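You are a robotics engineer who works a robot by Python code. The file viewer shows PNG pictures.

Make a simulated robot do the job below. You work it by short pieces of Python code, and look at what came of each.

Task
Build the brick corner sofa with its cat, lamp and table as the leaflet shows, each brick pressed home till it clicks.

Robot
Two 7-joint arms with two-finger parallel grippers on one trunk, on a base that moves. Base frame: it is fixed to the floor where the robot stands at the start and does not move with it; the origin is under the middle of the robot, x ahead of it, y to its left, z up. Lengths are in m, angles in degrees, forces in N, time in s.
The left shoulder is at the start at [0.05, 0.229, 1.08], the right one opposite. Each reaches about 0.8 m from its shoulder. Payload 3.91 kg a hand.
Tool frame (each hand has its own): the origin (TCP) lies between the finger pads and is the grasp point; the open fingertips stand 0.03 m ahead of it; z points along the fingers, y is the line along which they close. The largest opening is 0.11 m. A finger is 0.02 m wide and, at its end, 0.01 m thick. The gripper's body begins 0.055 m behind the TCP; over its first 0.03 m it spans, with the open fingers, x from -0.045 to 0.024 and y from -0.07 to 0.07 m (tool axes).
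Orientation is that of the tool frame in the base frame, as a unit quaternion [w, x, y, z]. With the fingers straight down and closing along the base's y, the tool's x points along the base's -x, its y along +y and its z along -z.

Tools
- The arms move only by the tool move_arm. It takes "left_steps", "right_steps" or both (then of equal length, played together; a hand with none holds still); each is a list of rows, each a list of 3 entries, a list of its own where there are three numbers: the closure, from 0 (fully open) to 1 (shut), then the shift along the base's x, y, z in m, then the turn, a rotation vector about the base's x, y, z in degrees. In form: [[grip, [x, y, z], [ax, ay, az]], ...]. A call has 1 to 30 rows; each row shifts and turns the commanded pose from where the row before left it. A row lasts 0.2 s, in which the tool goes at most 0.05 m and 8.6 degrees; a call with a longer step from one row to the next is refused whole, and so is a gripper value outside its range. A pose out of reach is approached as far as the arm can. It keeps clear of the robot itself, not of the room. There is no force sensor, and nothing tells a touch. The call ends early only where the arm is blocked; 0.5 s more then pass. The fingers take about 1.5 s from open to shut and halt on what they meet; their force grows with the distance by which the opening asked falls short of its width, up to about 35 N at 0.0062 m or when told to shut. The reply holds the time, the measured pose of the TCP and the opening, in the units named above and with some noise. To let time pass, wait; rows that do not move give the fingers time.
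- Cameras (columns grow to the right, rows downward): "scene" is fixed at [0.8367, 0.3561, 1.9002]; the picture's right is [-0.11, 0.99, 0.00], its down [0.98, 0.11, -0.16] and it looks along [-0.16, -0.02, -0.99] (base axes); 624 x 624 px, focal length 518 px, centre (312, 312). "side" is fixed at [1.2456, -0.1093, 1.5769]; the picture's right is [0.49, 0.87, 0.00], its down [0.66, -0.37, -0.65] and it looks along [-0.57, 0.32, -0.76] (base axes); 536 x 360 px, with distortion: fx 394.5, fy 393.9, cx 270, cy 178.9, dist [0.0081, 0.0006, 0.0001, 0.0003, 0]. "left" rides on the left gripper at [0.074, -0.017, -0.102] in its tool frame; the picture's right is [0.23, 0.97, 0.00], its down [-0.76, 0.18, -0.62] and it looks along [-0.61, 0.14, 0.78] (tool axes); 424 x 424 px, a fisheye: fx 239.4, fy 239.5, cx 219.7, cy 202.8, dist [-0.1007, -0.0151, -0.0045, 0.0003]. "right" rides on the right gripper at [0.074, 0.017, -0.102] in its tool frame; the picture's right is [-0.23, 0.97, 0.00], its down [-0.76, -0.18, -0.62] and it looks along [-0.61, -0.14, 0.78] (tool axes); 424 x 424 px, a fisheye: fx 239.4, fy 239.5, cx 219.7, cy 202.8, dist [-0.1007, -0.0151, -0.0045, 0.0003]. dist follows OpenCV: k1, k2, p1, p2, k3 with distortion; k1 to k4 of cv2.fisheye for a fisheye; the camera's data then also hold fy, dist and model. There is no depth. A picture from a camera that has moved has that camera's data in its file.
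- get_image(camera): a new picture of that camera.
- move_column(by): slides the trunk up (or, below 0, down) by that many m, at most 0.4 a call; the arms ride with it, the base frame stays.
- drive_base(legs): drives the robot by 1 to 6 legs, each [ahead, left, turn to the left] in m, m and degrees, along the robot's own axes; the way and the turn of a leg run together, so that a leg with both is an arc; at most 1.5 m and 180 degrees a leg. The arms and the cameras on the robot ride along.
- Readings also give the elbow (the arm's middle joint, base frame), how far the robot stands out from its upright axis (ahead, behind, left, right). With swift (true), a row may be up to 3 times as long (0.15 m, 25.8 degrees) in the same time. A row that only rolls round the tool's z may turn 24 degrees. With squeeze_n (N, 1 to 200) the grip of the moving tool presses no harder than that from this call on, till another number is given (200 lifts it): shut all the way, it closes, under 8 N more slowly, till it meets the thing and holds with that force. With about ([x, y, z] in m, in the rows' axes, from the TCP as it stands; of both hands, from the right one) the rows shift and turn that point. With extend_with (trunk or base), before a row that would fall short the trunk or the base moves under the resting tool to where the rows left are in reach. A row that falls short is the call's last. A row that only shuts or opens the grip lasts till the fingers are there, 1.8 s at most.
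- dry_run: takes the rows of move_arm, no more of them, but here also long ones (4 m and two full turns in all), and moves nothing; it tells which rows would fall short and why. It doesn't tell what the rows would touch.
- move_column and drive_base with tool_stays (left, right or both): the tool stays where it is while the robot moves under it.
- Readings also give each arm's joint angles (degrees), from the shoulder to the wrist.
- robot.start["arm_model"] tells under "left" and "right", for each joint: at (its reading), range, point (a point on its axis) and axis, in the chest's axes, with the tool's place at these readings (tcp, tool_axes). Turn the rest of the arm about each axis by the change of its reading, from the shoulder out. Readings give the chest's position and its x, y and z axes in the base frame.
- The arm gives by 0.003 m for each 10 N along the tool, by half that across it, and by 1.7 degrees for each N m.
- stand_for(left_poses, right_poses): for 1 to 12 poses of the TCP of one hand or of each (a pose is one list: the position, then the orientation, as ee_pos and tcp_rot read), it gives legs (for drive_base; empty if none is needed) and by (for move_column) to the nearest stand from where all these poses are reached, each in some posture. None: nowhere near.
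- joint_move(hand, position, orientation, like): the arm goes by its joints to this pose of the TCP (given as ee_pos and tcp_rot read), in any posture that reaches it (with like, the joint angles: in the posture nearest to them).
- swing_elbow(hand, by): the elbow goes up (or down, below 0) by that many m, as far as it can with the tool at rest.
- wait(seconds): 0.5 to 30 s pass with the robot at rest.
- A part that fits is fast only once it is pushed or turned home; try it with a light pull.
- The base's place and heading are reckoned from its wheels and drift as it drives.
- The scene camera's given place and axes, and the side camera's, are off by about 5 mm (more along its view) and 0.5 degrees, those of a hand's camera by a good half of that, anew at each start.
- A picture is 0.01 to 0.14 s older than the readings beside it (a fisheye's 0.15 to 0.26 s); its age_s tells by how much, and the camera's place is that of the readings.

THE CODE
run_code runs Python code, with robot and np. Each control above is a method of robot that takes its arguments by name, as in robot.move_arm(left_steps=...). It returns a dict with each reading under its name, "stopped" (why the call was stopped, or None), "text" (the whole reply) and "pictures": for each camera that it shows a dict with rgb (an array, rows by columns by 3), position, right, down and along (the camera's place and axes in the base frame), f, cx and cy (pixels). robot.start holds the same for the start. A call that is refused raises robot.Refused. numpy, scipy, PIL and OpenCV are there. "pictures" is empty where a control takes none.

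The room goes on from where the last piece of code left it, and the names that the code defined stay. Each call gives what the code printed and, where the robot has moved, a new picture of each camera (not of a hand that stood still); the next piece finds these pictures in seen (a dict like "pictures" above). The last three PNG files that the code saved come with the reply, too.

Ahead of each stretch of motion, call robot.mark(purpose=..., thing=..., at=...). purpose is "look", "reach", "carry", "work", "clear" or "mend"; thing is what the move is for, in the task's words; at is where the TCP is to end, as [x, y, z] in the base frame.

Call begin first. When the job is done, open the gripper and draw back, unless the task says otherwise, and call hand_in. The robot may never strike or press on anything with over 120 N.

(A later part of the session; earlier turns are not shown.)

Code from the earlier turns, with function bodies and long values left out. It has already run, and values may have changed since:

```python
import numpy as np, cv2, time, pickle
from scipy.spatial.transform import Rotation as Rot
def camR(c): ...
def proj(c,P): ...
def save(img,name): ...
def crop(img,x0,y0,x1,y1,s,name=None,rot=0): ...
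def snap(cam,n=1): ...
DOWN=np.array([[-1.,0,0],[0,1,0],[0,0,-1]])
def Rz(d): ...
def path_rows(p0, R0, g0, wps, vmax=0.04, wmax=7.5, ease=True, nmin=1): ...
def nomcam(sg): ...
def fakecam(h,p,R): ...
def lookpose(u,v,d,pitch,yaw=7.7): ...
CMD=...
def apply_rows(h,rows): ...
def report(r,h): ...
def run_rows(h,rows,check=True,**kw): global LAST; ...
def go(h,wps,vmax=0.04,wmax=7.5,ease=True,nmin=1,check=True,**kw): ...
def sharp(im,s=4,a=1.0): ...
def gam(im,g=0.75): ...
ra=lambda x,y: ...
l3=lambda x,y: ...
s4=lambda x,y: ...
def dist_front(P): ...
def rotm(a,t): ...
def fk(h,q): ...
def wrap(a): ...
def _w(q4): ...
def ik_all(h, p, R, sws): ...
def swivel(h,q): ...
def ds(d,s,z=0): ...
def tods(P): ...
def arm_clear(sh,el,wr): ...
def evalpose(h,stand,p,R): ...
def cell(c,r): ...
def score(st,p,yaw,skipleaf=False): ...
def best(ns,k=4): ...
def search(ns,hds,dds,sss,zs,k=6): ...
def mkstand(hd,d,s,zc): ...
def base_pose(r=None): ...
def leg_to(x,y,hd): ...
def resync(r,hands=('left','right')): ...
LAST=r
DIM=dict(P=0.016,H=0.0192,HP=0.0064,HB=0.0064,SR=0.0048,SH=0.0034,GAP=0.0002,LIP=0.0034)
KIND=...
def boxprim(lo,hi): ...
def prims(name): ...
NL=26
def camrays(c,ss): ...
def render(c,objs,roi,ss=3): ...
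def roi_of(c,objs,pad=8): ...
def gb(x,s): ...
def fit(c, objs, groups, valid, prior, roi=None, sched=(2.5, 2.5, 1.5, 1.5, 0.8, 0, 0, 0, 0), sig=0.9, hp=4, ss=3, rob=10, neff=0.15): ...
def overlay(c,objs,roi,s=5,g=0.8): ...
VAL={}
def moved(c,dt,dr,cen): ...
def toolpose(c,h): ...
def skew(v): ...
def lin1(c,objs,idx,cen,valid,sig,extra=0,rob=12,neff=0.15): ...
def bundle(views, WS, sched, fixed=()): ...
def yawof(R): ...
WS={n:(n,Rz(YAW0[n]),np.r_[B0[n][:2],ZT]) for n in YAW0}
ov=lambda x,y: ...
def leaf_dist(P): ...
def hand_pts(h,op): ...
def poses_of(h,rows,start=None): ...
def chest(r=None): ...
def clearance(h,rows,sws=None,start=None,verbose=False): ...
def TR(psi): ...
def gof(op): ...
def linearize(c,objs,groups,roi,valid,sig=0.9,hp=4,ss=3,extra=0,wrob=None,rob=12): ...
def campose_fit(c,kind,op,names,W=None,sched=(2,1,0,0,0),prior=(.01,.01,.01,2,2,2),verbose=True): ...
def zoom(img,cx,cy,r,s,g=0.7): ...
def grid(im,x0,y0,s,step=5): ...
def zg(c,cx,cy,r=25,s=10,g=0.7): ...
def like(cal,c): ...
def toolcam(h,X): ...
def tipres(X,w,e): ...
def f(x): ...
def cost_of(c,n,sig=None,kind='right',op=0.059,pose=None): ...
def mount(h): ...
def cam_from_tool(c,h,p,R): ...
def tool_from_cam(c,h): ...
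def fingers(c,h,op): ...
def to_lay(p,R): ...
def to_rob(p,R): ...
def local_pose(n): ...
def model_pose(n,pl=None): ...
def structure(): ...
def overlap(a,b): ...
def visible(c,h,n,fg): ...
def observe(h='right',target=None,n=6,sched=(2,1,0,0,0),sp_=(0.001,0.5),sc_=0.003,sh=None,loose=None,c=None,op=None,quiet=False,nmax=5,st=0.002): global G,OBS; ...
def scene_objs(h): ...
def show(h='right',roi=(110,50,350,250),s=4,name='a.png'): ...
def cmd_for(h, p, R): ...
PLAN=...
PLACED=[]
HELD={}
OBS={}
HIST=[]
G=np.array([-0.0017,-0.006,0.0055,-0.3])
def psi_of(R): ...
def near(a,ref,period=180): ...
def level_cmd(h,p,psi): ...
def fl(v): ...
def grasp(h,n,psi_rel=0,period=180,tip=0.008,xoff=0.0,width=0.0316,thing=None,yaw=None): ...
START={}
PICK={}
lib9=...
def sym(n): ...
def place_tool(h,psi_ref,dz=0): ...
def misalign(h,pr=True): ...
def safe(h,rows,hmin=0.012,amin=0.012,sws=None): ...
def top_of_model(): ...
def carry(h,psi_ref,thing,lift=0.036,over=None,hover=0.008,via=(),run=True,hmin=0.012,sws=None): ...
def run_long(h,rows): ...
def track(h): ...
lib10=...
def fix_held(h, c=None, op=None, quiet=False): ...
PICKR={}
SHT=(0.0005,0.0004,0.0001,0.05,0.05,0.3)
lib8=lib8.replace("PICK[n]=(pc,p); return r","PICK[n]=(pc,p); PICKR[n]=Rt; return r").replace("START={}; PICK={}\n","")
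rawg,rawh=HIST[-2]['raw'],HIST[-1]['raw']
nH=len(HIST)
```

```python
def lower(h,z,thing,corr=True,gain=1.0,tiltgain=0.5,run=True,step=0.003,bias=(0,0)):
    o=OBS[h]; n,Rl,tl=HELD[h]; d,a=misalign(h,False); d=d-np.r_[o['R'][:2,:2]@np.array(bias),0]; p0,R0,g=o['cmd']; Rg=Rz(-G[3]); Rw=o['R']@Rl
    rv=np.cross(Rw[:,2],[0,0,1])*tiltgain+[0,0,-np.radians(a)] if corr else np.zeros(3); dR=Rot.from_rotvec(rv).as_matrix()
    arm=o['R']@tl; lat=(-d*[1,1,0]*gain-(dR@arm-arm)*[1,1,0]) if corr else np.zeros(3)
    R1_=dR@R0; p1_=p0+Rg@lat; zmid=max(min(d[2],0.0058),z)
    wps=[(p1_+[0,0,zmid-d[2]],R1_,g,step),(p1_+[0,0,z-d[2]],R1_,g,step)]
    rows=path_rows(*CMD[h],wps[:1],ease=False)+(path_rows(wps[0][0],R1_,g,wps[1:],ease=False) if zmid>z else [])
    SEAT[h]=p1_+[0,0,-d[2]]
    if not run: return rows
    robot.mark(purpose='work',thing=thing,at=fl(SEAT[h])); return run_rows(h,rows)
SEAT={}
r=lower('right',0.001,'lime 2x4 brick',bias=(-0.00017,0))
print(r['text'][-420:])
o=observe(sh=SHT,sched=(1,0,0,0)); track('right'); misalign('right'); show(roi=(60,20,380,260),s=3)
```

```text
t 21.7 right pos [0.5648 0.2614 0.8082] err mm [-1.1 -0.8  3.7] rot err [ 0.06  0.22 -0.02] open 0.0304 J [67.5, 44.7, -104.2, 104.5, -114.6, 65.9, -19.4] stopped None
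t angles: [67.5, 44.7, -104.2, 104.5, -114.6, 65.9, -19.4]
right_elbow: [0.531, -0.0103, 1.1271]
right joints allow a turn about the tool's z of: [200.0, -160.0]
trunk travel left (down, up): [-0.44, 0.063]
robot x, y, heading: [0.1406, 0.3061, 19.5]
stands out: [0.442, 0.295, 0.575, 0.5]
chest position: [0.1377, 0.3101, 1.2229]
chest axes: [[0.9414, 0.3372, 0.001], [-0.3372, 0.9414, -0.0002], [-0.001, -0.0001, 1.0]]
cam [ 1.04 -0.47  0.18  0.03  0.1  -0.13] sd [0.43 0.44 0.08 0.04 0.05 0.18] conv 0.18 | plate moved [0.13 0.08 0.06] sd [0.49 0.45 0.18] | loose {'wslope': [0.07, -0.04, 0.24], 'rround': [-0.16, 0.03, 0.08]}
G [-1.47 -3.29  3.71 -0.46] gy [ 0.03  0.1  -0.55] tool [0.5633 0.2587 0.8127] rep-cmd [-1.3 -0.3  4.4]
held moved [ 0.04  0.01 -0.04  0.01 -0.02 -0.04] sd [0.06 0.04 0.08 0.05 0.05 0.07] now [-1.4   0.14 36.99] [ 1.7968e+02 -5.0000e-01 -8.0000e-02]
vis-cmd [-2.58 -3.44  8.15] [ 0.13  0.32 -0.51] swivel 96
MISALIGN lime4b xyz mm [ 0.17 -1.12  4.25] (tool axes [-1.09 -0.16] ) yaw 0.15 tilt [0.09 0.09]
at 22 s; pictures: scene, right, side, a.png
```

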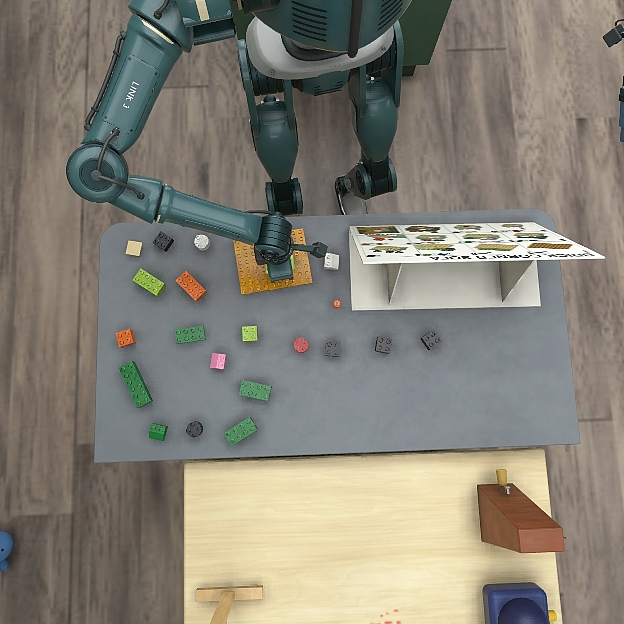

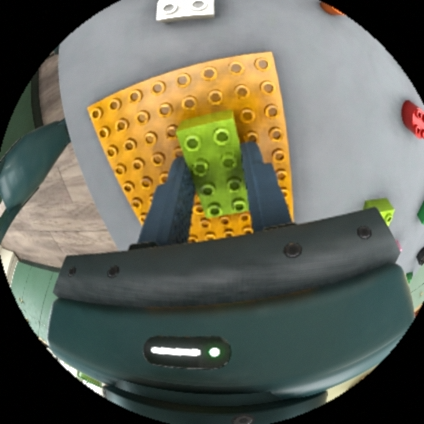

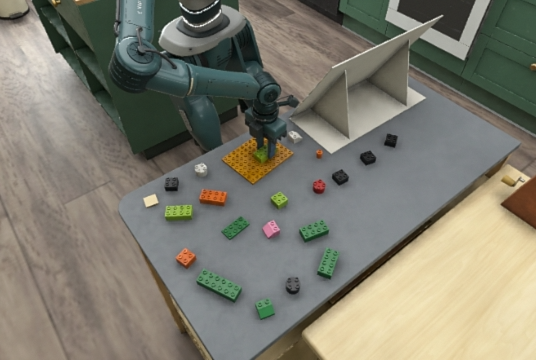

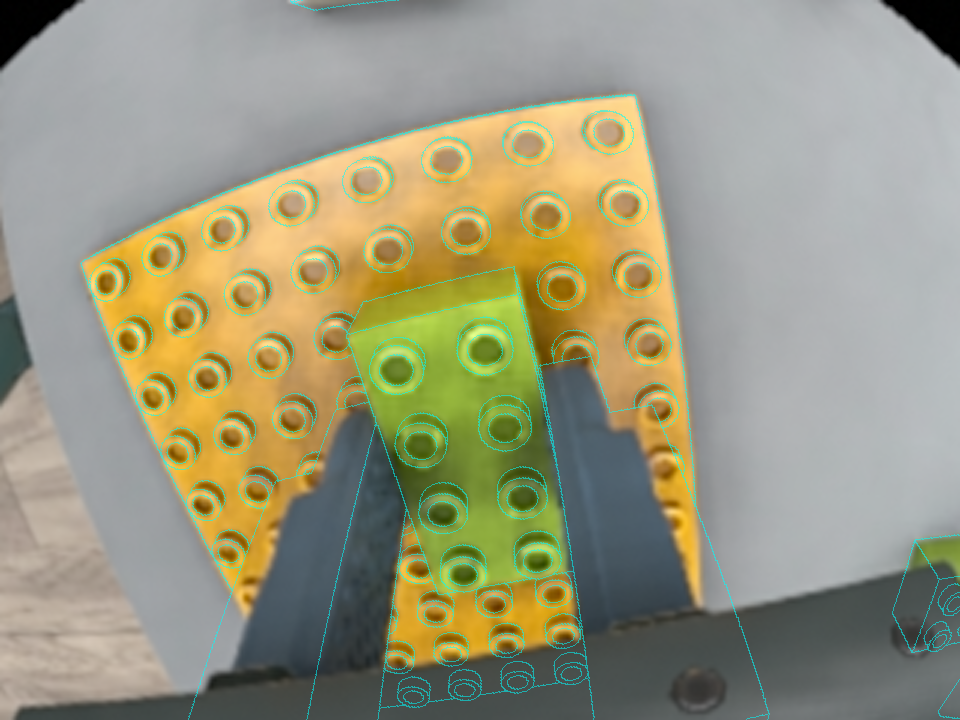

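```python
d,a=misalign('right',False); p0,R0_,g=CMD['right']
rows=[[g,fl([-d[0],-d[1],0]),[0,0,0]],[g,[0,0,-0.0015],[0,0,0]],[g,[0,0,-0.0015],[0,0,0]],[g,[0,0,-0.0015],[0,0,0]]]
r=run_rows('right',rows)
o=observe(sh=SHT,sched=(1.5,1,0,0,0)); track('right'); misalign('right'); print(r['chest position'],r['chest axes']); show(roi=(60,20,380,260),s=3)
```

```text
t 22.6 right pos [0.5645 0.2622 0.8078] err mm [-1.2 -1.1  7.8] rot err [ 0.06  0.22 -0.02] open 0.0304 J [67.3, 44.3, -104.2, 104.2, -114.7, 65.9, -19.4] stopped None
cam [ 0.12  0.82 -0.55  0.14  0.07  0.01] sd [0.59 0.71 0.09 0.05 0.05 0.23] conv 0.04 | plate moved [0.12 0.15 0.15] sd [0.59 0.73 0.23] | loose {'rround': [-0.05, -0.09, -0.14]}
G [-1.46 -2.22  2.98 -0.46] gy [ 0.14  0.07 -0.45] tool [0.5632 0.26   0.8113] rep-cmd [-1.3 -1.2  8.3]
held moved [-0.02  0.01 -0.04  0.01 -0.03 -0.13] sd [0.06 0.04 0.08 0.05 0.05 0.07] now [-1.42  0.15 36.95] [ 1.7954e+02 -5.3000e-01 -7.0000e-02]
vis-cmd [-2.58 -3.33 11.31] [ 0.1   0.28 -0.49] swivel 96
MISALIGN lime4b xyz mm [-0.03 -0.1   2.95] (tool axes [-0.07 -0.06] ) yaw 0.16 tilt [0.05 0.15]
[0.1374, 0.31, 1.2228] [[0.9414, 0.3372, 0.0013], [-0.3372, 0.9414, -0.0002], [-0.0013, -0.0002, 1.0]]
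at 23 s; pictures: scene, side, a.png
```

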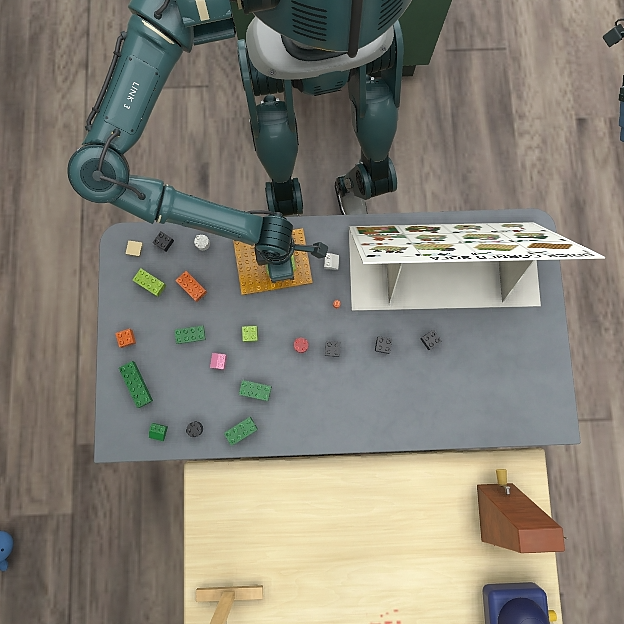

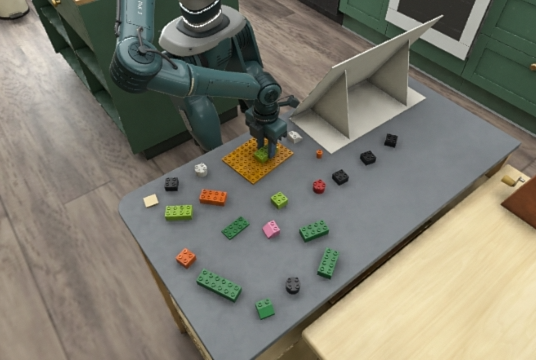

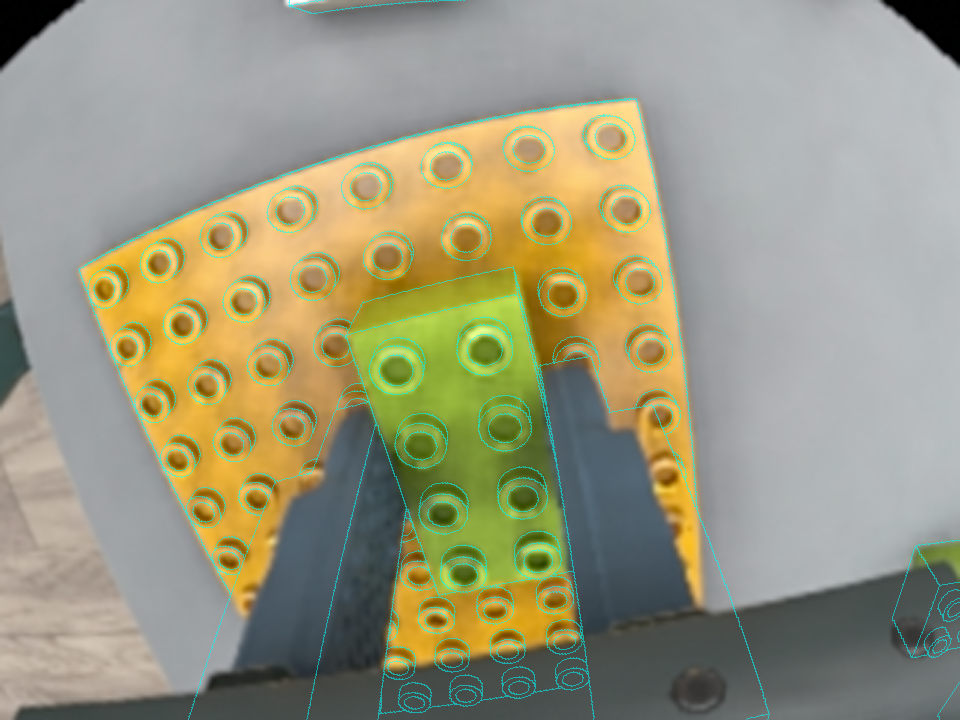

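```python
g=CMD['right'][2]
for k in range(3):
    r=run_rows('right',[[g,[0,0,-0.0015],[0,0,0]]]*2,check=False)
    o=observe(sh=(0.0005,0.0004,0.0004,0.05,0.05,0.3),sched=(1.5,1,0,0,0),quiet=True); track('right'); d,a=misalign('right'); print(np.round(HELD['right'][2]*1e3,2))
    if d[2]<0.001 or r['stopped']: break
show(roi=(60,20,380,260),s=3)
```

```text
t 23.3 right pos [0.565  0.2616 0.8037] err mm [-0.7 -1.7  6.7] rot err [-0.27  0.18 -0.02] open 0.0304 J [67.1, 44.1, -104.3, 103.8, -114.9, 65.8, -19.4] stopped None
vis-cmd [-2.13 -3.17 13.95] [ 0.16  0.31 -0.54] swivel 96
MISALIGN lime4b xyz mm [-0.01  0.1   2.52] (tool axes [0.12 0.01] ) yaw 0.01 tilt [0.08 0.09]
[-1.39  0.15 37.01]
t 23.8 right pos [0.5651 0.2617 0.8037] err mm [-0.6 -1.6  9.7] rot err [-0.27  0.18 -0.02] open 0.0304 J [67.0, 44.0, -104.3, 103.6, -114.9, 65.7, -19.5] stopped None
vis-cmd [-2.42 -3.06 14.55] [-0.07  0.16 -0.52] swivel 96
MISALIGN lime4b xyz mm [-0.03 -0.03  0.29] (tool axes [-0.02 -0.04] ) yaw 0.04 tilt [-0.08  0.33]
[-1.38  0.18 36.85]
at 24 s; pictures: scene, side, a.png
```

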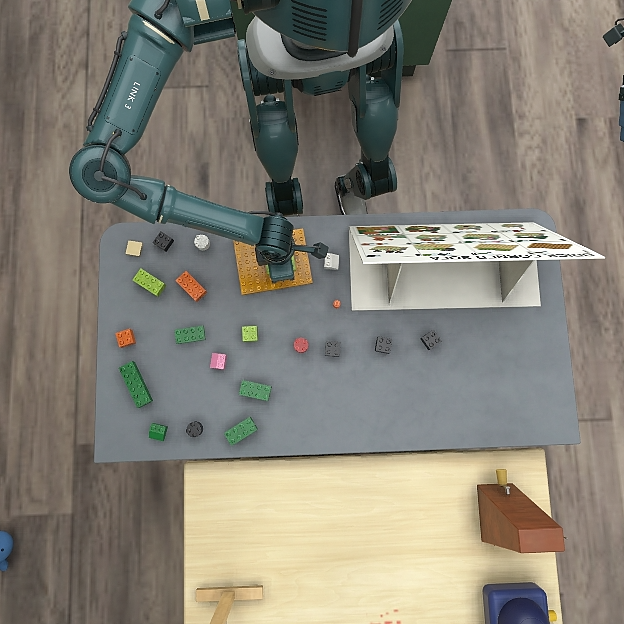

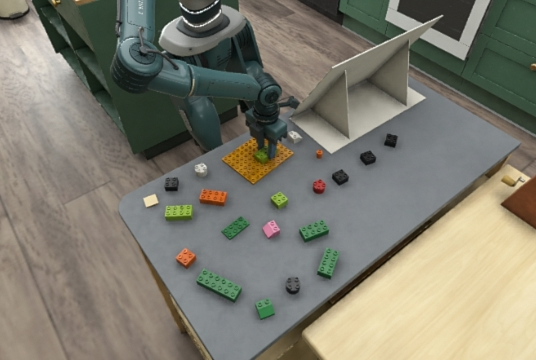

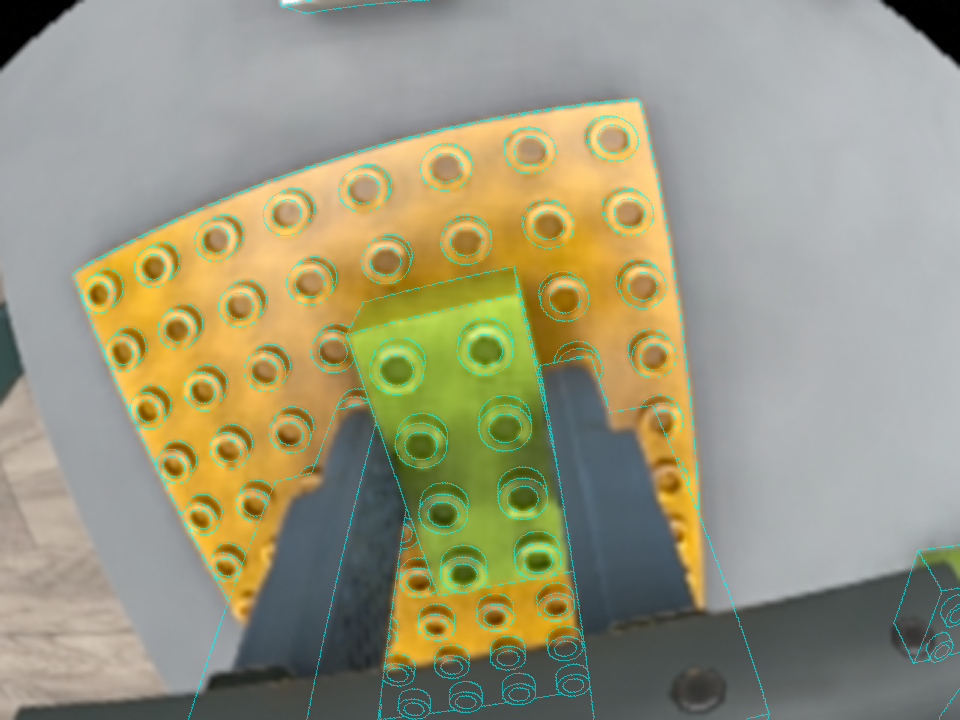

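```python
r=run_rows('right',[[g,[0,0,-0.002],[0,0,0]]],check=False)
o=observe(sh=(0.0005,0.0004,0.0004,0.05,0.05,0.3),sched=(1,0,0,0),quiet=True); track('right'); d,a=misalign('right')
dz=SEAT['right'][2]+0.0025-CMD['right'][0][2]; print(dz)
r=run_rows('right',[[g,[0,0,dz/3],[0,0,0]]]*3,check=False)
o=observe(sh=SHT,sched=(1,0,0,0),loose=[]); track('right'); d,a=misalign('right')
show(roi=(60,0,424,260),s=3)
```

```text
t 24.2 right pos [0.5651 0.2618 0.8037] err mm [-0.6 -1.5 11.7] rot err [-0.27  0.18 -0.02] open 0.0304 J [67.0, 44.0, -104.2, 103.5, -114.8, 65.7, -19.6] stopped None
vis-cmd [-2.41 -2.99 16.54] [-0.06  0.17 -0.53] swivel 96
MISALIGN lime4b xyz mm [-0.05  0.06  0.24] (tool axes [ 0.07 -0.03] ) yaw 0.1 tilt [-0.07  0.33]
0.013999999999999568
t 25.2 right pos [0.5647 0.262  0.8066] err mm [-1.  -1.3  0.6] rot err [ 0.12  0.32 -0.02] open 0.0304 J [67.2, 44.6, -104.1, 104.5, -114.9, 65.9, -19.3] stopped None
cam [-2.23 -2.43  1.44  1.28 -1.47  0.05] sd [1.08 0.97 0.13 0.09 0.1  0.33] conv 0.21 | plate moved [ 0.25  0.27 -0.15] sd [0.95 0.95 0.33] | loose {}
G [-2.44 -2.81  3.76 -0.48] gy [ 1.29 -1.46 -0.45] tool [0.5621 0.259  0.8106] rep-cmd [-1.4 -1.6  0.9]
held moved [ 0.03 -0.03 -0.07 -0.01 -0.03  0.07] sd [0.06 0.04 0.09 0.05 0.05 0.08] now [-1.35  0.16 36.82] [ 1.7969e+02 -5.8000e-01 -8.0000e-02]
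vis-cmd [-3.62 -4.25  4.63] [ 1.29 -1.13 -0.52] swivel 96
MISALIGN lime4b xyz mm [-0.76 -0.56  2.4 ] (tool axes [-0.29 -0.81] ) yaw 0.18 tilt [-1.4  -0.98]
at 25 s; pictures: scene, side, a.png
```

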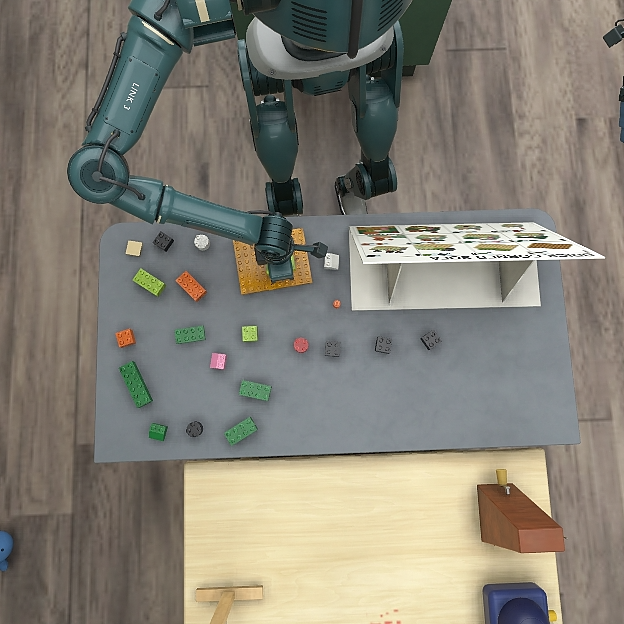

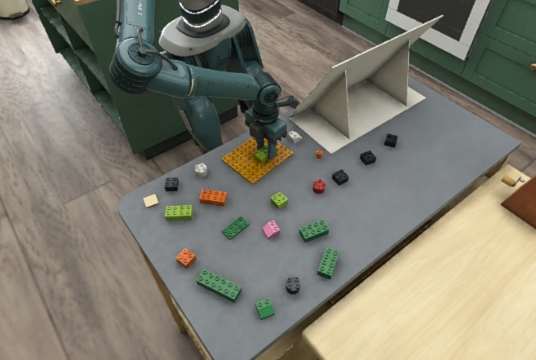

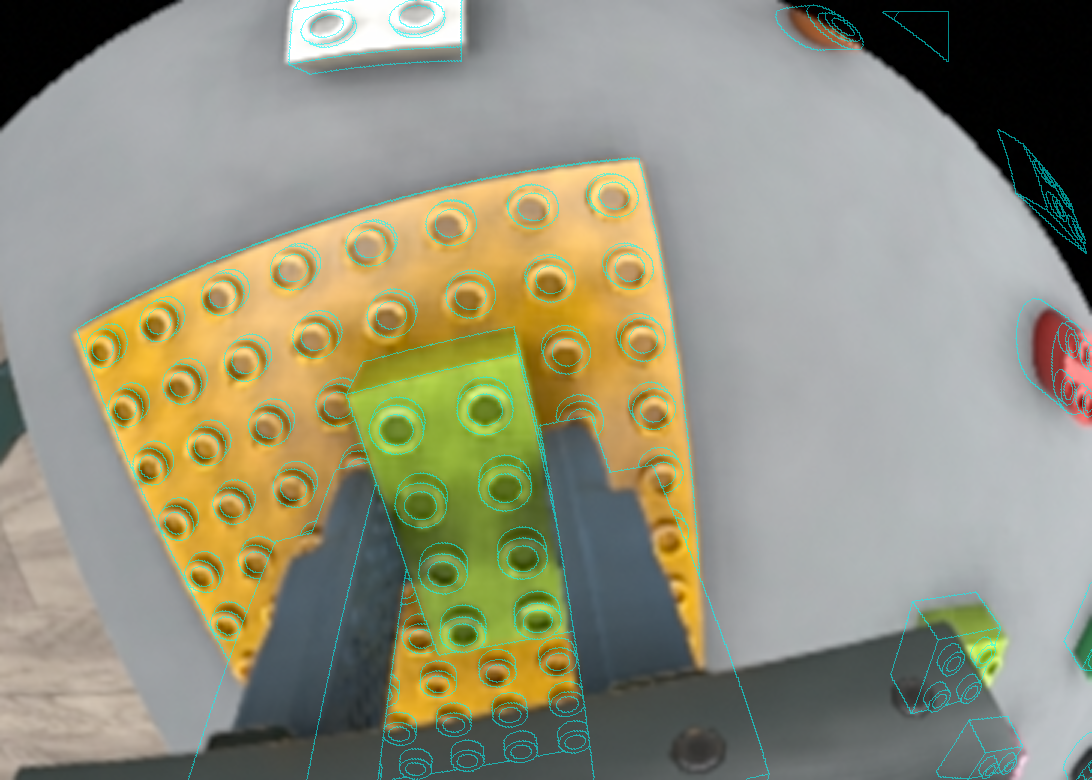

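```python
def shift_between(c0,c1,P,r=9):
    uv=proj(c0['c'],P); out=[]
    a=c0['raw']['rgb'].astype(np.float32); b_=c1['raw']['rgb'].astype(np.float32)
    for u,v in np.atleast_2d(uv):
        u,v=int(round(u)),int(round(v))
        if not(r+6<=u<424-r-6 and r+6<=v<424-r-6) or not VAL['right'][v,u]: out.append([np.nan,np.nan]); continue
        m=cv2.matchTemplate(b_[v-r-6:v+r+7,u-r-6:u+r+7],a[v-r:v+r+1,u-r:u+r+1],cv2.TM_CCOEFF_NORMED); j,i=np.unravel_index(m[1:-1,1:-1].argmax(),(11,11)); j+=1;i+=1
        fx=0.5*(m[j,i-1]-m[j,i+1])/(m[j,i-1]-2*m[j,i]+m[j,i+1]); fy=0.5*(m[j-1,i]-m[j+1,i])/(m[j-1,i]-2*m[j,i]+m[j+1,i]); out.append([i-6+fx,j-6+fy])
    return np.round(out,2)
def pl_pt(c,r,z=0.004): _,R,t=WS['plate']; return t+R@[(5-c)*.016,(r-4)*.016,0.0064+z]
print('plate px',shift_between(HIST[-2],HIST[-1],[pl_pt(.5,.5),pl_pt(.5,7.5),pl_pt(4.5,7.5),pl_pt(2.5,.5)]).tolist())
print('table px',shift_between(HIST[-2],HIST[-1],[WS['wslope'][2]+[0,-0.014,0.019],WS['lime2'][2]+[0,0.016,0.019],WS['rround'][2]+[-.012,0,0.01]]).tolist())
save(np.hstack([crop(HIST[-2]['raw']['rgb'],60,0,424,260,2),crop(HIST[-1]['raw']['rgb'],60,0,424,260,2)]),'a.png')
```

```text
plate px [[0.04, -0.05], [-0.0, -0.01], [0.01, -0.02], [-0.04, -0.01]]
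table px [[2.0, -0.98], [nan, nan], [nan, nan]]
at 25 s; pictures: a.png
```

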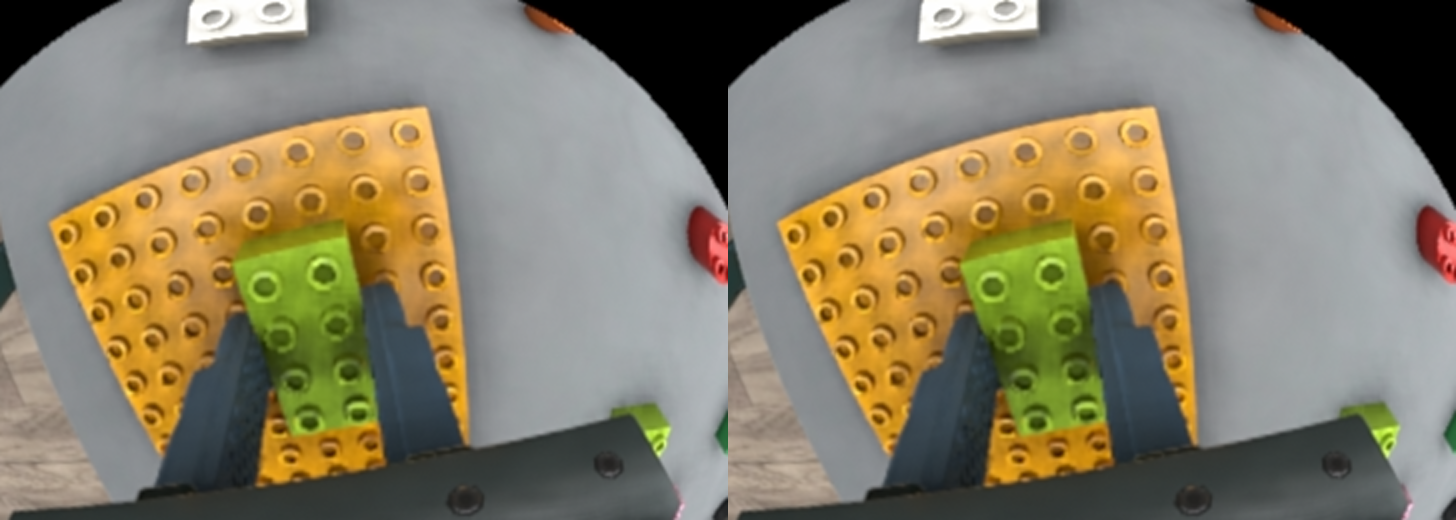

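```python
lib11=r'''
REF={}
def cmd_for(h,p,R):
    o=REF[h]; Rg=Rz(-G[3]); return o['cmd'][0]+Rg@(np.array(p)-o['p']),Rg@R@o['R'].T@Rg.T@o['cmd'][1]
def level_cmd(h,p,psi):
    pc,Rc=cmd_for(h,p,TR(psi)); return pc,TR(psi_of(Rc))
def release(h,thing,op=0.046,rise=0.024,settle=True):
    n=HELD[h][0]; p0,R0,g=CMD[h]; rows=[]
    if settle: rows.append([g,[0,0,float(SEAT[h][2]-p0[2])],[0,0,0]])
    rows+=[[gof(op),[0,0,0],[0,0,0]],[gof(op),[0,0,rise*0.35],[0,0,0]],[gof(op),[0,0,rise*0.65],[0,0,0]]]
    robot.mark(purpose='clear',thing=thing,at=fl(SEAT[h]+[0,0,rise])); r=run_rows(h,rows); HELD.pop(h); PLACED.append(n); return r
def reach(h,n,psi,thing,op=0.052,via=(),hover=0.07,run=True,hmin=0.012,sws=None,xoff=0,over=None):
    tb=WS[n][2]+TR(psi)[:,0]*xoff; pc,Rc=level_cmd(h,tb+[0,0,hover],psi); p0,R0,g=CMD[h]; zt=pc[2]-hover
    zo=zt+0.03+max(top_of_model(),0.024)+0.016 if over is None else zt+0.03+over; wps=[]; dv=(pc-p0)*[1,1,0]; L=np.linalg.norm(dv); gg=gof(op)
    if zo>p0[2]+0.003: wps.append((np.r_[p0[:2],zo],R0,g,0.03))
    wps+=[(np.array(v[0]),TR(v[1]),gg) for v in via]
    zh=max(zo,pc[2]+0.012); wps+=[(np.r_[(pc-dv/L*min(0.02,L/3))[:2],zh],Rc,gg),(pc,Rc,gg,0.02)]
    rows=path_rows(p0,R0,g,wps); safe(h,rows,hmin,sws=sws); print('psi',round(psi_of(R0)),'->',round(psi))
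    if not run: return rows
    robot.mark(purpose='reach',thing=thing,at=fl(pc-[0,0,hover-0.038])); return run_long(h,rows)
FULL=(2.5,1.5,0.8,0,0,0)
def look_target(h,n,**k):
    o=observe(h,target=n,sched=FULL,**k); REF[h]=o; track(h)
    print('target in tool',np.round(o['R'].T@(WS[n][2]-o['p'])*1e3,1),'yaw',round(yawof(WS[n][1]),1),'psi',round(psi_of(o['R']),1)); return o
def look_hover(h,**k):
    o=observe(h,sched=FULL,sh=SHT,**k); REF[h]=o; track(h); return misalign(h)
'''
open('lib11.py','w').write(lib11); exec(lib11)
REF['right']=HIST[2]; G=np.array([-1.8e-3,-2.8e-3,3.6e-3,-0.47]); print(np.round((HIST[2]['p']-HIST[2]['cmd'][0])*1e3,1))
r=release('right','lime 2x4 brick')
r=reach('right','lime4a',yawof(WS['lime4a'][1])-180,'second lime 2x4 brick')
o=look_target('right','lime4a'); show(roi=(20,0,400,260),s=3)
```

```text
[-2.8 -2.4  4.9]
t 26.7 right pos [0.5641 0.2621 0.8279] err mm [-1.6 -1.2  0.4] rot err [ 0.15  0.16 -0.02] open 0.046 J [69.1, 45.8, -102.9, 107.2, -113.4, 68.3, -19.1] stopped None
clear hand 50 arm [124 124 124] rows 10
psi -74 -> -116
t 29.1 right pos [ 0.6384 -0.0213  0.8314] err mm [ 1.2 -0.2  1.3] rot err [0.   0.   0.01] open 0.0525 J [66.5, 80.6, -100.5, 94.4, -97.4, 56.9, -28.3] stopped None
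cam [-2.03  1.55  0.9   0.5  -0.25 -0.1 ] sd [0.37 0.38 0.14 0.06 0.07 0.12] conv 0.05 | plate moved [ 0.43 -0.85 -0.13] sd [0.56 0.32 0.22] | loose {'or4': [0.05, 0.13, -0.05], 'or2': [0.24, -0.05, -0.24], 'k1': [-0.3, 0.15, -0.38], 'wround': [-0.31, -0.05, -0.06], 'tile': [0.25, 0.06, 0.58], 'lime4a': [-0.02, 0.08, 0.15]}
G [-3.36 -0.25  3.83 -0.5 ] gy [ 0.5  -0.24 -0.57] tool [ 0.6328 -0.0219  0.8359] rep-cmd [ 1.2 -0.1  1.9]
vis-cmd [-4.42 -0.83  5.77] [ 0.5  -0.2  -0.59] swivel 112
target in tool [-2.8  0.3 70.8] yaw 63.9 psi -116.2
at 29 s; pictures: scene, right, side, a.png
```

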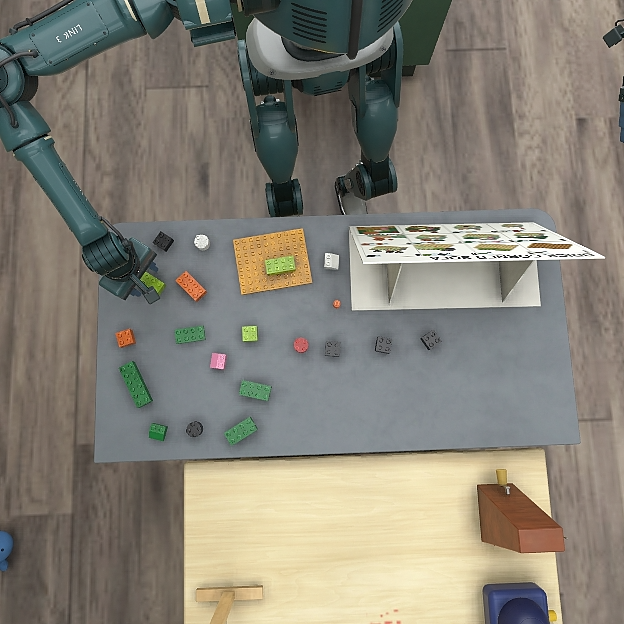

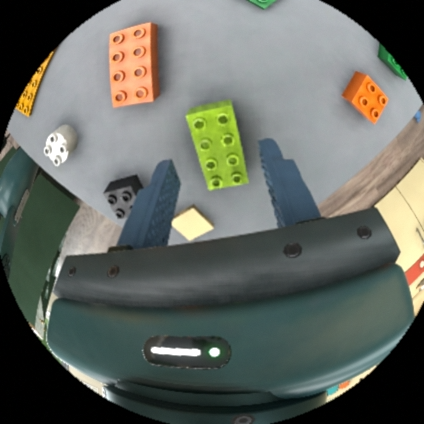

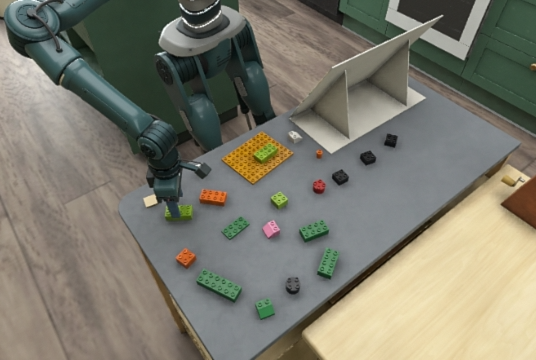

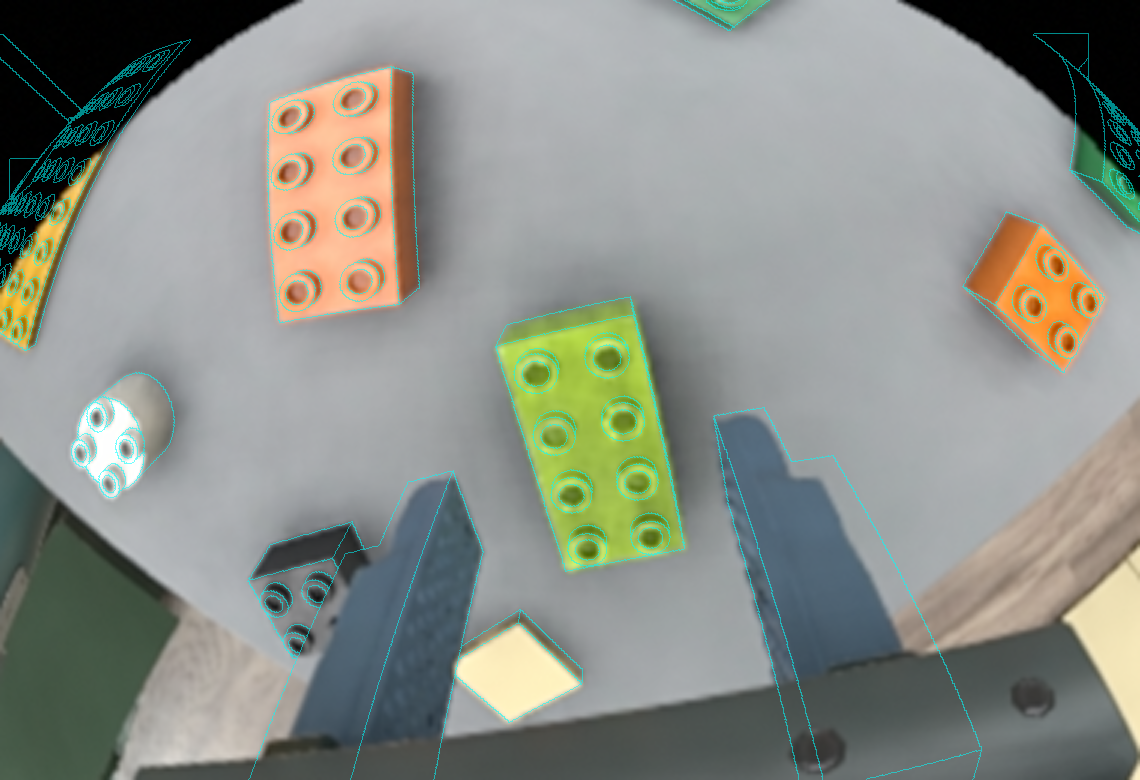

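```python
lib12=r'''
REFP={}
def carry(h,psi_ref,thing,lift=0.036,over=None,hover=0.0075,via=(),run=True,hmin=0.012,sws=None,away=(0,0)):
    n=HELD[h][0]
    if REFP.get(h): REF[h],WS['plate']=REFP[h]
    p,psi=place_tool(h,psi_ref,hover); p=p+WS['plate'][1]@[-away[0],away[1],0]; pc,Rc=level_cmd(h,p,psi); p0,R0,g=CMD[h]
    zb=0.0064+PLAN[n][2]+hover; over=max(top_of_model()+0.012,zb+0.016) if over is None else over
    up=pc+[0,0,over-zb]; wps=[(p0+[0,0,lift],R0,g,0.025)]+[(np.array(v[0]),TR(v[1]),g) for v in via]
    dv=(up-wps[-1][0])*[1,1,0]; L=np.linalg.norm(dv); e=dv/L
    if over>lift+0.008: wps.append((np.r_[(wps[-1][0]+e*max(L-0.13,0.1*L))[:2],up[2]],None,g))
    wps+=[(up-e*0.012+[0,0,0.002],Rc,g),(up-[0,0,0.004],Rc,g,0.012),(pc,Rc,g,0.014)]
    for i,w in enumerate(wps):
        if w[1] is None:
            a,b_=wps[i-1],wps[i+1]; f=np.linalg.norm(w[0]-a[0])/(np.linalg.norm(w[0]-a[0])+np.linalg.norm(b_[0]-w[0]))
            wps[i]=(w[0],Rot.from_rotvec(f*Rot.from_matrix(b_[1]@a[1].T).as_rotvec()).as_matrix()@a[1],g)
    rows=path_rows(p0,R0,g,wps); safe(h,rows,hmin,sws=sws); print('psi',round(psi_of(R0)),'->',round(psi))
    if not run: return rows
    robot.mark(purpose='carry',thing=thing,at=fl(pc-[0,0,hover])); return run_long(h,rows)
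def look_hover(h,**k):
    o=observe(h,sched=FULL,sh=SHT,sp_=(0.002,1),**k); REF[h]=o; REFP[h]=(o,WS['plate']); track(h); return misalign(h)
def look_contact(h,shz=0.0001):
    o=observe(h,sched=FULL,sh=(0.0005,0.0004,shz,0.05,0.05,0.3),quiet=True); track(h); return misalign(h)
def press(h,F,thing,corr=True):
    o=OBS[h]; d,a=misalign(h,False); p0,R0,g=CMD[h]; rows=[]
    if corr and (np.linalg.norm(d[:2])>0.0003 or abs(a)>0.6):
        rows.append([g,fl(Rz(-G[3])@(-d*[1,1,0])),[0,0,float(-a) if abs(a)>0.4 else 0.0]]); SEAT[h]=SEAT[h]+np.r_[rows[0][1][:2],0]
    dz=SEAT[h][2]-F*0.0003-p0[2]; k=max(2,int(np.ceil(-dz/0.003))); rows+=[[g,[0,0,float(dz/k)],[0,0,0]]]*k
    robot.mark(purpose='work',thing=thing,at=fl(SEAT[h])); return run_rows(h,rows,check=False)
def pull(h,thing,up=0.002,pts=None):
    p0,R0,g=CMD[h]; dz=SEAT[h][2]+up-p0[2]; o0=OBS[h]; n=HELD[h][0]; robot.mark(purpose='work',thing=thing,at=fl(SEAT[h]+[0,0,up]))
    r=run_rows(h,[[g,[0,0,float(dz*0.6)],[0,0,0]],[g,[0,0,float(dz*0.4)],[0,0,0]]],check=False); raw=snap(h,4); PULL[h]=raw
    # where would the studs round the brick appear had the brick alone risen?
    c=o0['c']; objs=scene_objs(h)+fingers(c,h,o0['op']); ns=len(structure()); lab,zb,D=render(c,objs,(0,0,424,270),1); oid=(lab-1)//NL
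    m=cv2.erode(((oid>=0)&(oid<ns)).astype(np.uint8)*VAL[h][:270],np.ones((5,5),np.uint8))>0; X=c['position']+(D[m]*zb[m][:,None])@camR(c)
    keep=np.linalg.norm((X-model_pose(n)[2])[:,:2],axis=1)<0.06; X=X[keep]; uv=proj(c,X).astype(np.float32)
    hp=lambda im:(gb(im,0.8)-gb(im,4)); I0=hp(o0['raw']['rgb'].astype(np.float32)); I1=hp(raw['rgb'].astype(np.float32)); smp=lambda I,uv:cv2.remap(I,uv[:,None,0].astype(np.float32),uv[:,None,1].astype(np.float32),cv2.INTER_CUBIC)
    a=smp(I0,uv); zs=np.arange(-0.001,0.0041,0.0001); e=[np.abs(smp(I1,proj(c,X-[0,0,z]))-a).mean() for z in zs]; gap=zs[np.argmin(e)]
    print('PULL: gap opened',round(gap*1e3,2),'mm; err',np.round([min(e),e[10],e[30]],2),'tool rose by reading',np.round((np.array(r[h+'_ee_pos'])-o0['ee'])*1e3,1)); return gap
PULL={}
'''
open('lib12.py','w').write(lib12); exec(lib12)
PLATE_OK=('plate',Rz(105.97),np.array([0.5526,0.2393,0.765]))
o2=HIST[2]; print(WS['plate'][2],yawof(WS['plate'][1]))
REFP['right']=(HIST[2],PLATE_OK); T='second lime 2x4 brick'
r=grasp('right','lime4a',thing=T); fix_held('right',quiet=True); track('right')
r=carry('right',-74,T,away=(0.0025,0))
look_hover('right'); show(roi=(60,0,380,260),s=3)
```

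```text
[0.55354628 0.23870784 0.765     ] 105.75693510316063
t 31.0 right pos [ 0.6363 -0.0232  0.7981] err mm [-0.2 -0.1  0.9] rot err [-0.06  0.1  -0.04] open 0.0305 J [66.4, 77.1, -106.1, 90.2, -96.8, 51.1, -28.5] stopped None
HELD lime4a [ 0.64  0.08 36.27] [ 1.7983e+02 -3.1000e-01 -8.0000e-02] brick moved [ 1.14 -0.68]
vis-cmd [-3.69 -2.25  4.03] [ 0.31 -0.07 -0.61] swivel 117
clear hand 112 arm [180 180 180] rows 12
psi -116 -> -74
t 33.8 right pos [0.5847 0.1973 0.8118] err mm [-0.7  0.2  1.5] rot err [ 0.14  0.18 -0.07] open 0.0305 J [66.4, 55.2, -102.8, 105.8, -113.5, 63.6, -29.0] stopped None
cam [ 0.44 -0.82  1.03  0.38  0.09 -0.07] sd [0.65 0.9  0.04 0.03 0.03 0.33] conv 0.02 | plate moved [ 0.07 -0.3  -0.05] sd [0.59 1.04 0.33] | loose {'lime2': [-0.02, 0.06, 0.06]}
G [-1.41 -1.85  3.63 -0.54] gy [ 0.38  0.09 -0.59] tool [0.5829 0.1946 0.8158] rep-cmd [-0.7 -0.6  1.9]
held moved [ 0.02 -0.01 -0.05  0.   -0.02 -0.19] sd [0.06 0.04 0.08 0.05 0.05 0.07] now [ 0.66  0.07 36.22] [ 1.7964e+02 -3.3000e-01 -7.0000e-02]
vis-cmd [-2.51 -2.49  5.55] [ 0.69  0.31 -0.68] swivel 100
MISALIGN lime4a xyz mm [ 1.34 -1.56  8.2 ] (tool axes [-1.76  0.85] ) yaw 0.25 tilt [ 0.15 -0.4 ]
at 34 s; pictures: scene, right, side, a.png
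```

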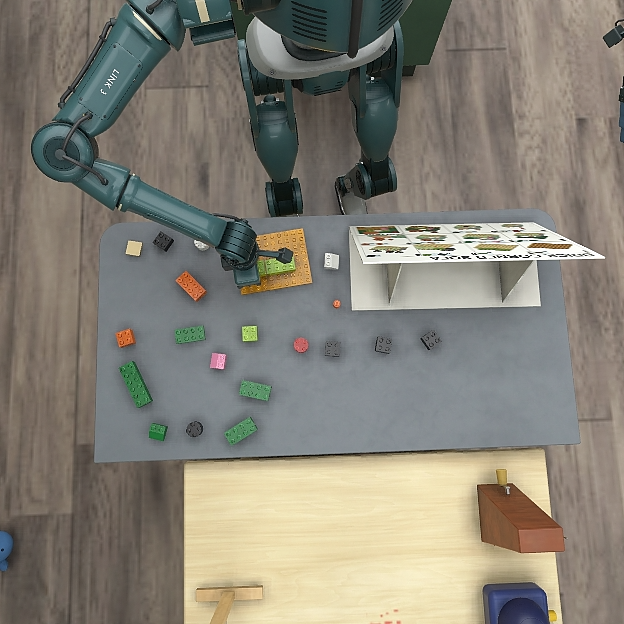

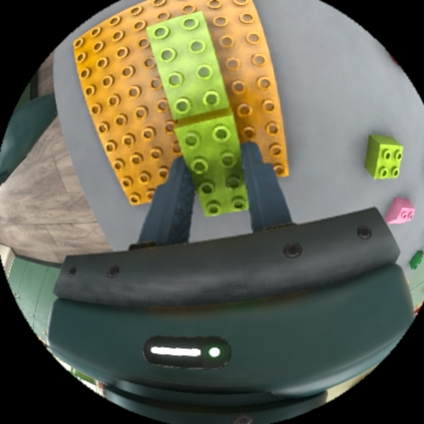

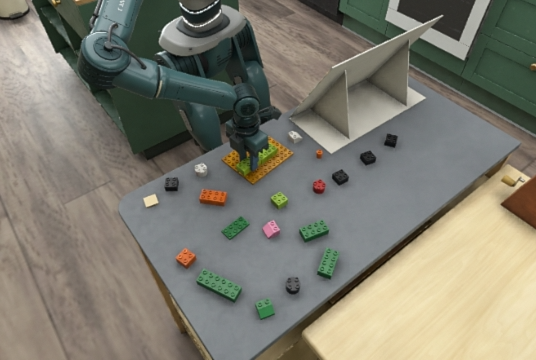

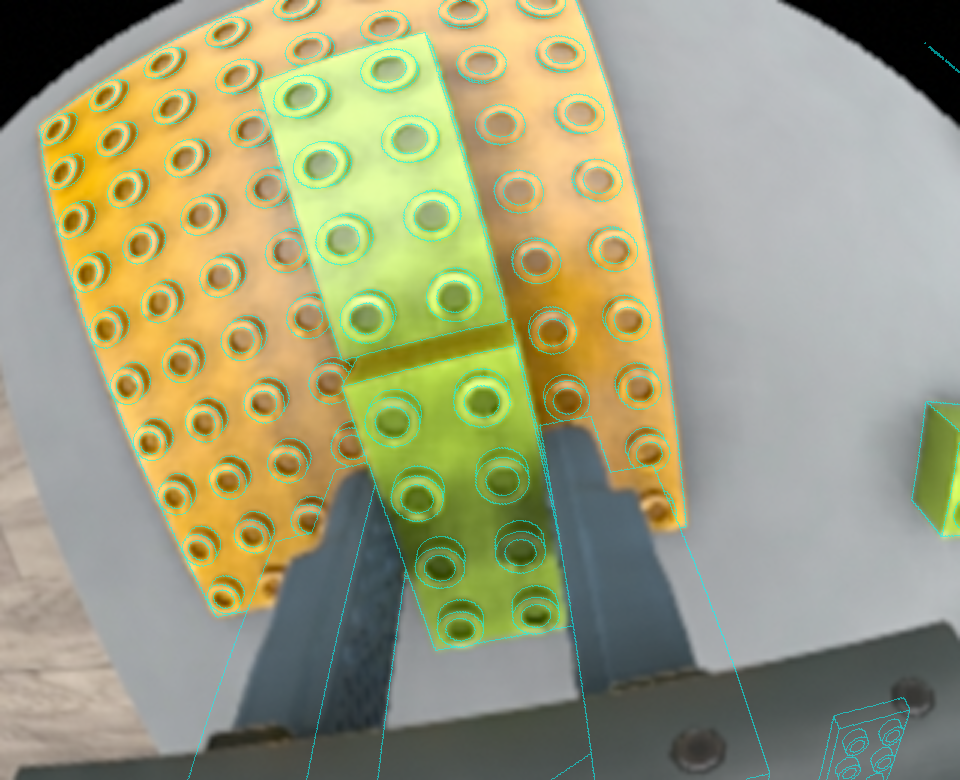

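```python
def seat(h,F,thing,zc=0.0025,tol=0.0016,dopull=True,bias=(0,0)):
    lower(h,zc,thing,bias=bias); d,a=look_contact(h)
    if np.linalg.norm(d[:2])>tol or abs(a)>2.5 or d[2]>0.006: raise RuntimeError('not lined up')
    press(h,F,thing); d,a=look_contact(h,0.0005); print('held',np.round(HELD[h][2]*1e3,2))
    if d[2]>0.0009: raise RuntimeError('not home')
    if dopull: return pull(h,thing)
seat('right',40,T)
```

```text
t 34.7 right pos [0.5834 0.1995 0.8067] err mm [-0.6  0.8  2.1] rot err [0.11 0.14 0.02] open 0.0305 J [68.4, 54.6, -105.4, 106.1, -113.2, 63.0, -27.9] stopped None
vis-cmd [-2.47 -2.72  7.2 ] [ 0.4   0.24 -0.38] swivel 101
MISALIGN lime4a xyz mm [-0.13 -0.21  4.27] (tool axes [-0.15 -0.19] ) yaw 0.32 tilt [0.01 0.11]
t 35.9 right pos [0.5839 0.1986 0.8029] err mm [-0.1 -0.1 12.8] rot err [-0.05  0.12  0.18] open 0.0305 J [67.8, 54.1, -105.3, 105.0, -113.4, 62.6, -28.2] stopped None
vis-cmd [-2.66 -2.44 17.68] [ 0.32  0.22 -0.56] swivel 101
MISALIGN lime4a xyz mm [-0.15  0.02  0.09] (tool axes [ 0.06 -0.14] ) yaw 0.09 tilt [-0.02  0.2 ]
held [ 0.59  0.06 36.25]
t 36.9 right pos [0.583  0.1977 0.8044] err mm [-1.  -1.   0.3] rot err [0.01 0.21 0.18] open 0.0305 J [67.9, 54.5, -105.2, 105.9, -113.7, 63.0, -27.8] stopped None
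PULL: gap opened 0.0 mm; err [1.16 1.16 5.71] tool rose by reading [-0.9 -0.9  1.5]
at 37 s; pictures: scene, right, side
```

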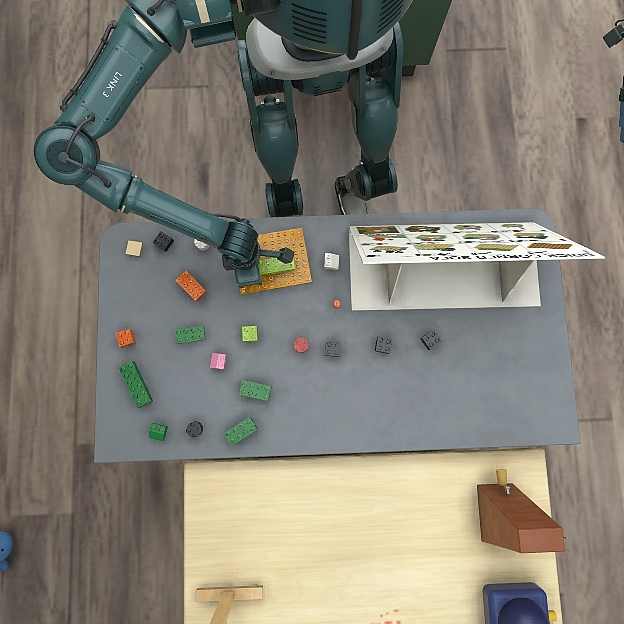

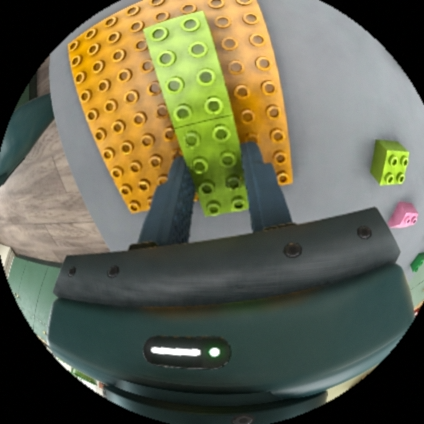

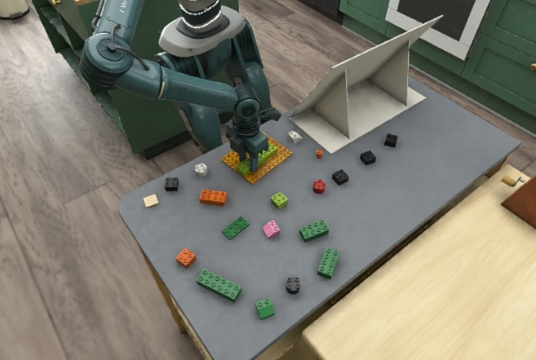

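```python
r=release('right',T); T='lime 2x2 brick'
r=reach('right','lime2',yawof(WS['lime2'][1])-90,T)
o=look_target('right','lime2')
r=grasp('right','lime2',period=90,thing=T); fix_held('right',quiet=True); track('right')
r=carry('right',-164,T,away=(0,0.0035))
look_hover('right'); show(roi=(60,0,380,260),s=3)
```

```text
t 38.2 right pos [0.5834 0.1962 0.8261] err mm [-0.6 -2.5  0. ] rot err [0.01 0.21 0.18] open 0.0464 J [70.0, 56.3, -104.0, 108.8, -112.0, 65.7, -28.1] stopped None
clear hand 110 arm [177 177 177] rows 6
psi -74 -> -81
t 40.2 right pos [0.722  0.2145 0.8295] err mm [-1.2 -0.4  0. ] rot err [-0.09  0.07 -0.15] open 0.0514 J [72.2, 42.5, -98.8, 74.0, -97.6, 66.7, -46.0] stopped None
cam [-0.45 -0.04 -0.58  0.28  0.15 -0.09] sd [0.36 0.39 0.1  0.05 0.03 0.14] conv 0.08 | plate moved [-1.43 -0.66  0.02] sd [0.34 0.67 0.14] | loose {'rround': [-0.1, 0.45, 0.18], 'g4a': [0.3, 0.09, -0.75], 'pslope': [0.0, 0.0, 0.0], 'g4b': [0.4, -0.3, 0.05], 'lime2': [-0.72, -0.02, 0.02]}
G [-2.79 -1.82  3.4  -0.63] gy [ 0.28  0.15 -0.69] tool [0.7196 0.2107 0.8343] rep-cmd [-0.6 -0.9  1.5]
vis-cmd [-3.65 -4.26  4.88] [ 0.26  0.09 -0.83] swivel 99
target in tool [-0.1  0.7 69.3] yaw 9.3 psi -80.9
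t 42.1 right pos [0.7219 0.2148 0.7979] err mm [-1.9 -0.4 -0.2] rot err [-0.16 -0.01  0.26] open 0.0303 J [68.9, 40.0, -99.1, 69.2, -98.0, 63.4, -48.1] stopped None
HELD lime2 [-0.26  0.07 37.69] [-8.983e+01 -2.300e-01 -4.000e-02] brick moved [-0.12 -0.18]
vis-cmd [-3.83 -4.35  4.57] [ 0.22  0.08 -0.51] swivel 100
clear hand 83 arm [117 117 117] rows 17
psi -80 -> -164
t 45.9 right pos [0.5256 0.2663 0.8117] err mm [-1.5 -0.1  0.7] rot err [0.1  0.13 0.03] open 0.0303 J [61.0, 45.3, -98.6, 111.6, -121.0, 71.7, 75.8] stopped None
cam [-0.99  0.09  1.97  0.02 -0.11  0.01] sd [0.43 0.46 0.03 0.02 0.03 0.15] conv 0.02 | plate moved [-0.52 -1.2   0.18] sd [0.42 0.42 0.15] | loose {'wslope': [0.09, 1.01, 0.11], 'wround': [-0.01, -0.91, -0.31]}
G [-2.67 -2.42  4.5  -0.62] gy [ 0.02 -0.11 -0.62] tool [0.5245 0.2655 0.8176] rep-cmd [-0.2  0.9  2.1]
held moved [-0.02 -0.13 -0.05 -0.   -0.01  0.02] sd [0.08 0.05 0.1  0.05 0.05 0.15] now [-0.28 -0.06 37.64] [-8.981e+01 -2.400e-01 -4.000e-02]
vis-cmd [-2.59 -0.94  6.58] [-0.03 -0.02 -0.6 ] swivel 90
MISALIGN lime2 xyz mm [-3.66  1.34  8.58] (tool axes [-3.14 -2.3 ] ) yaw -0.11 tilt [0.2  0.14]
at 46 s; pictures: scene, right, side, a.png
```

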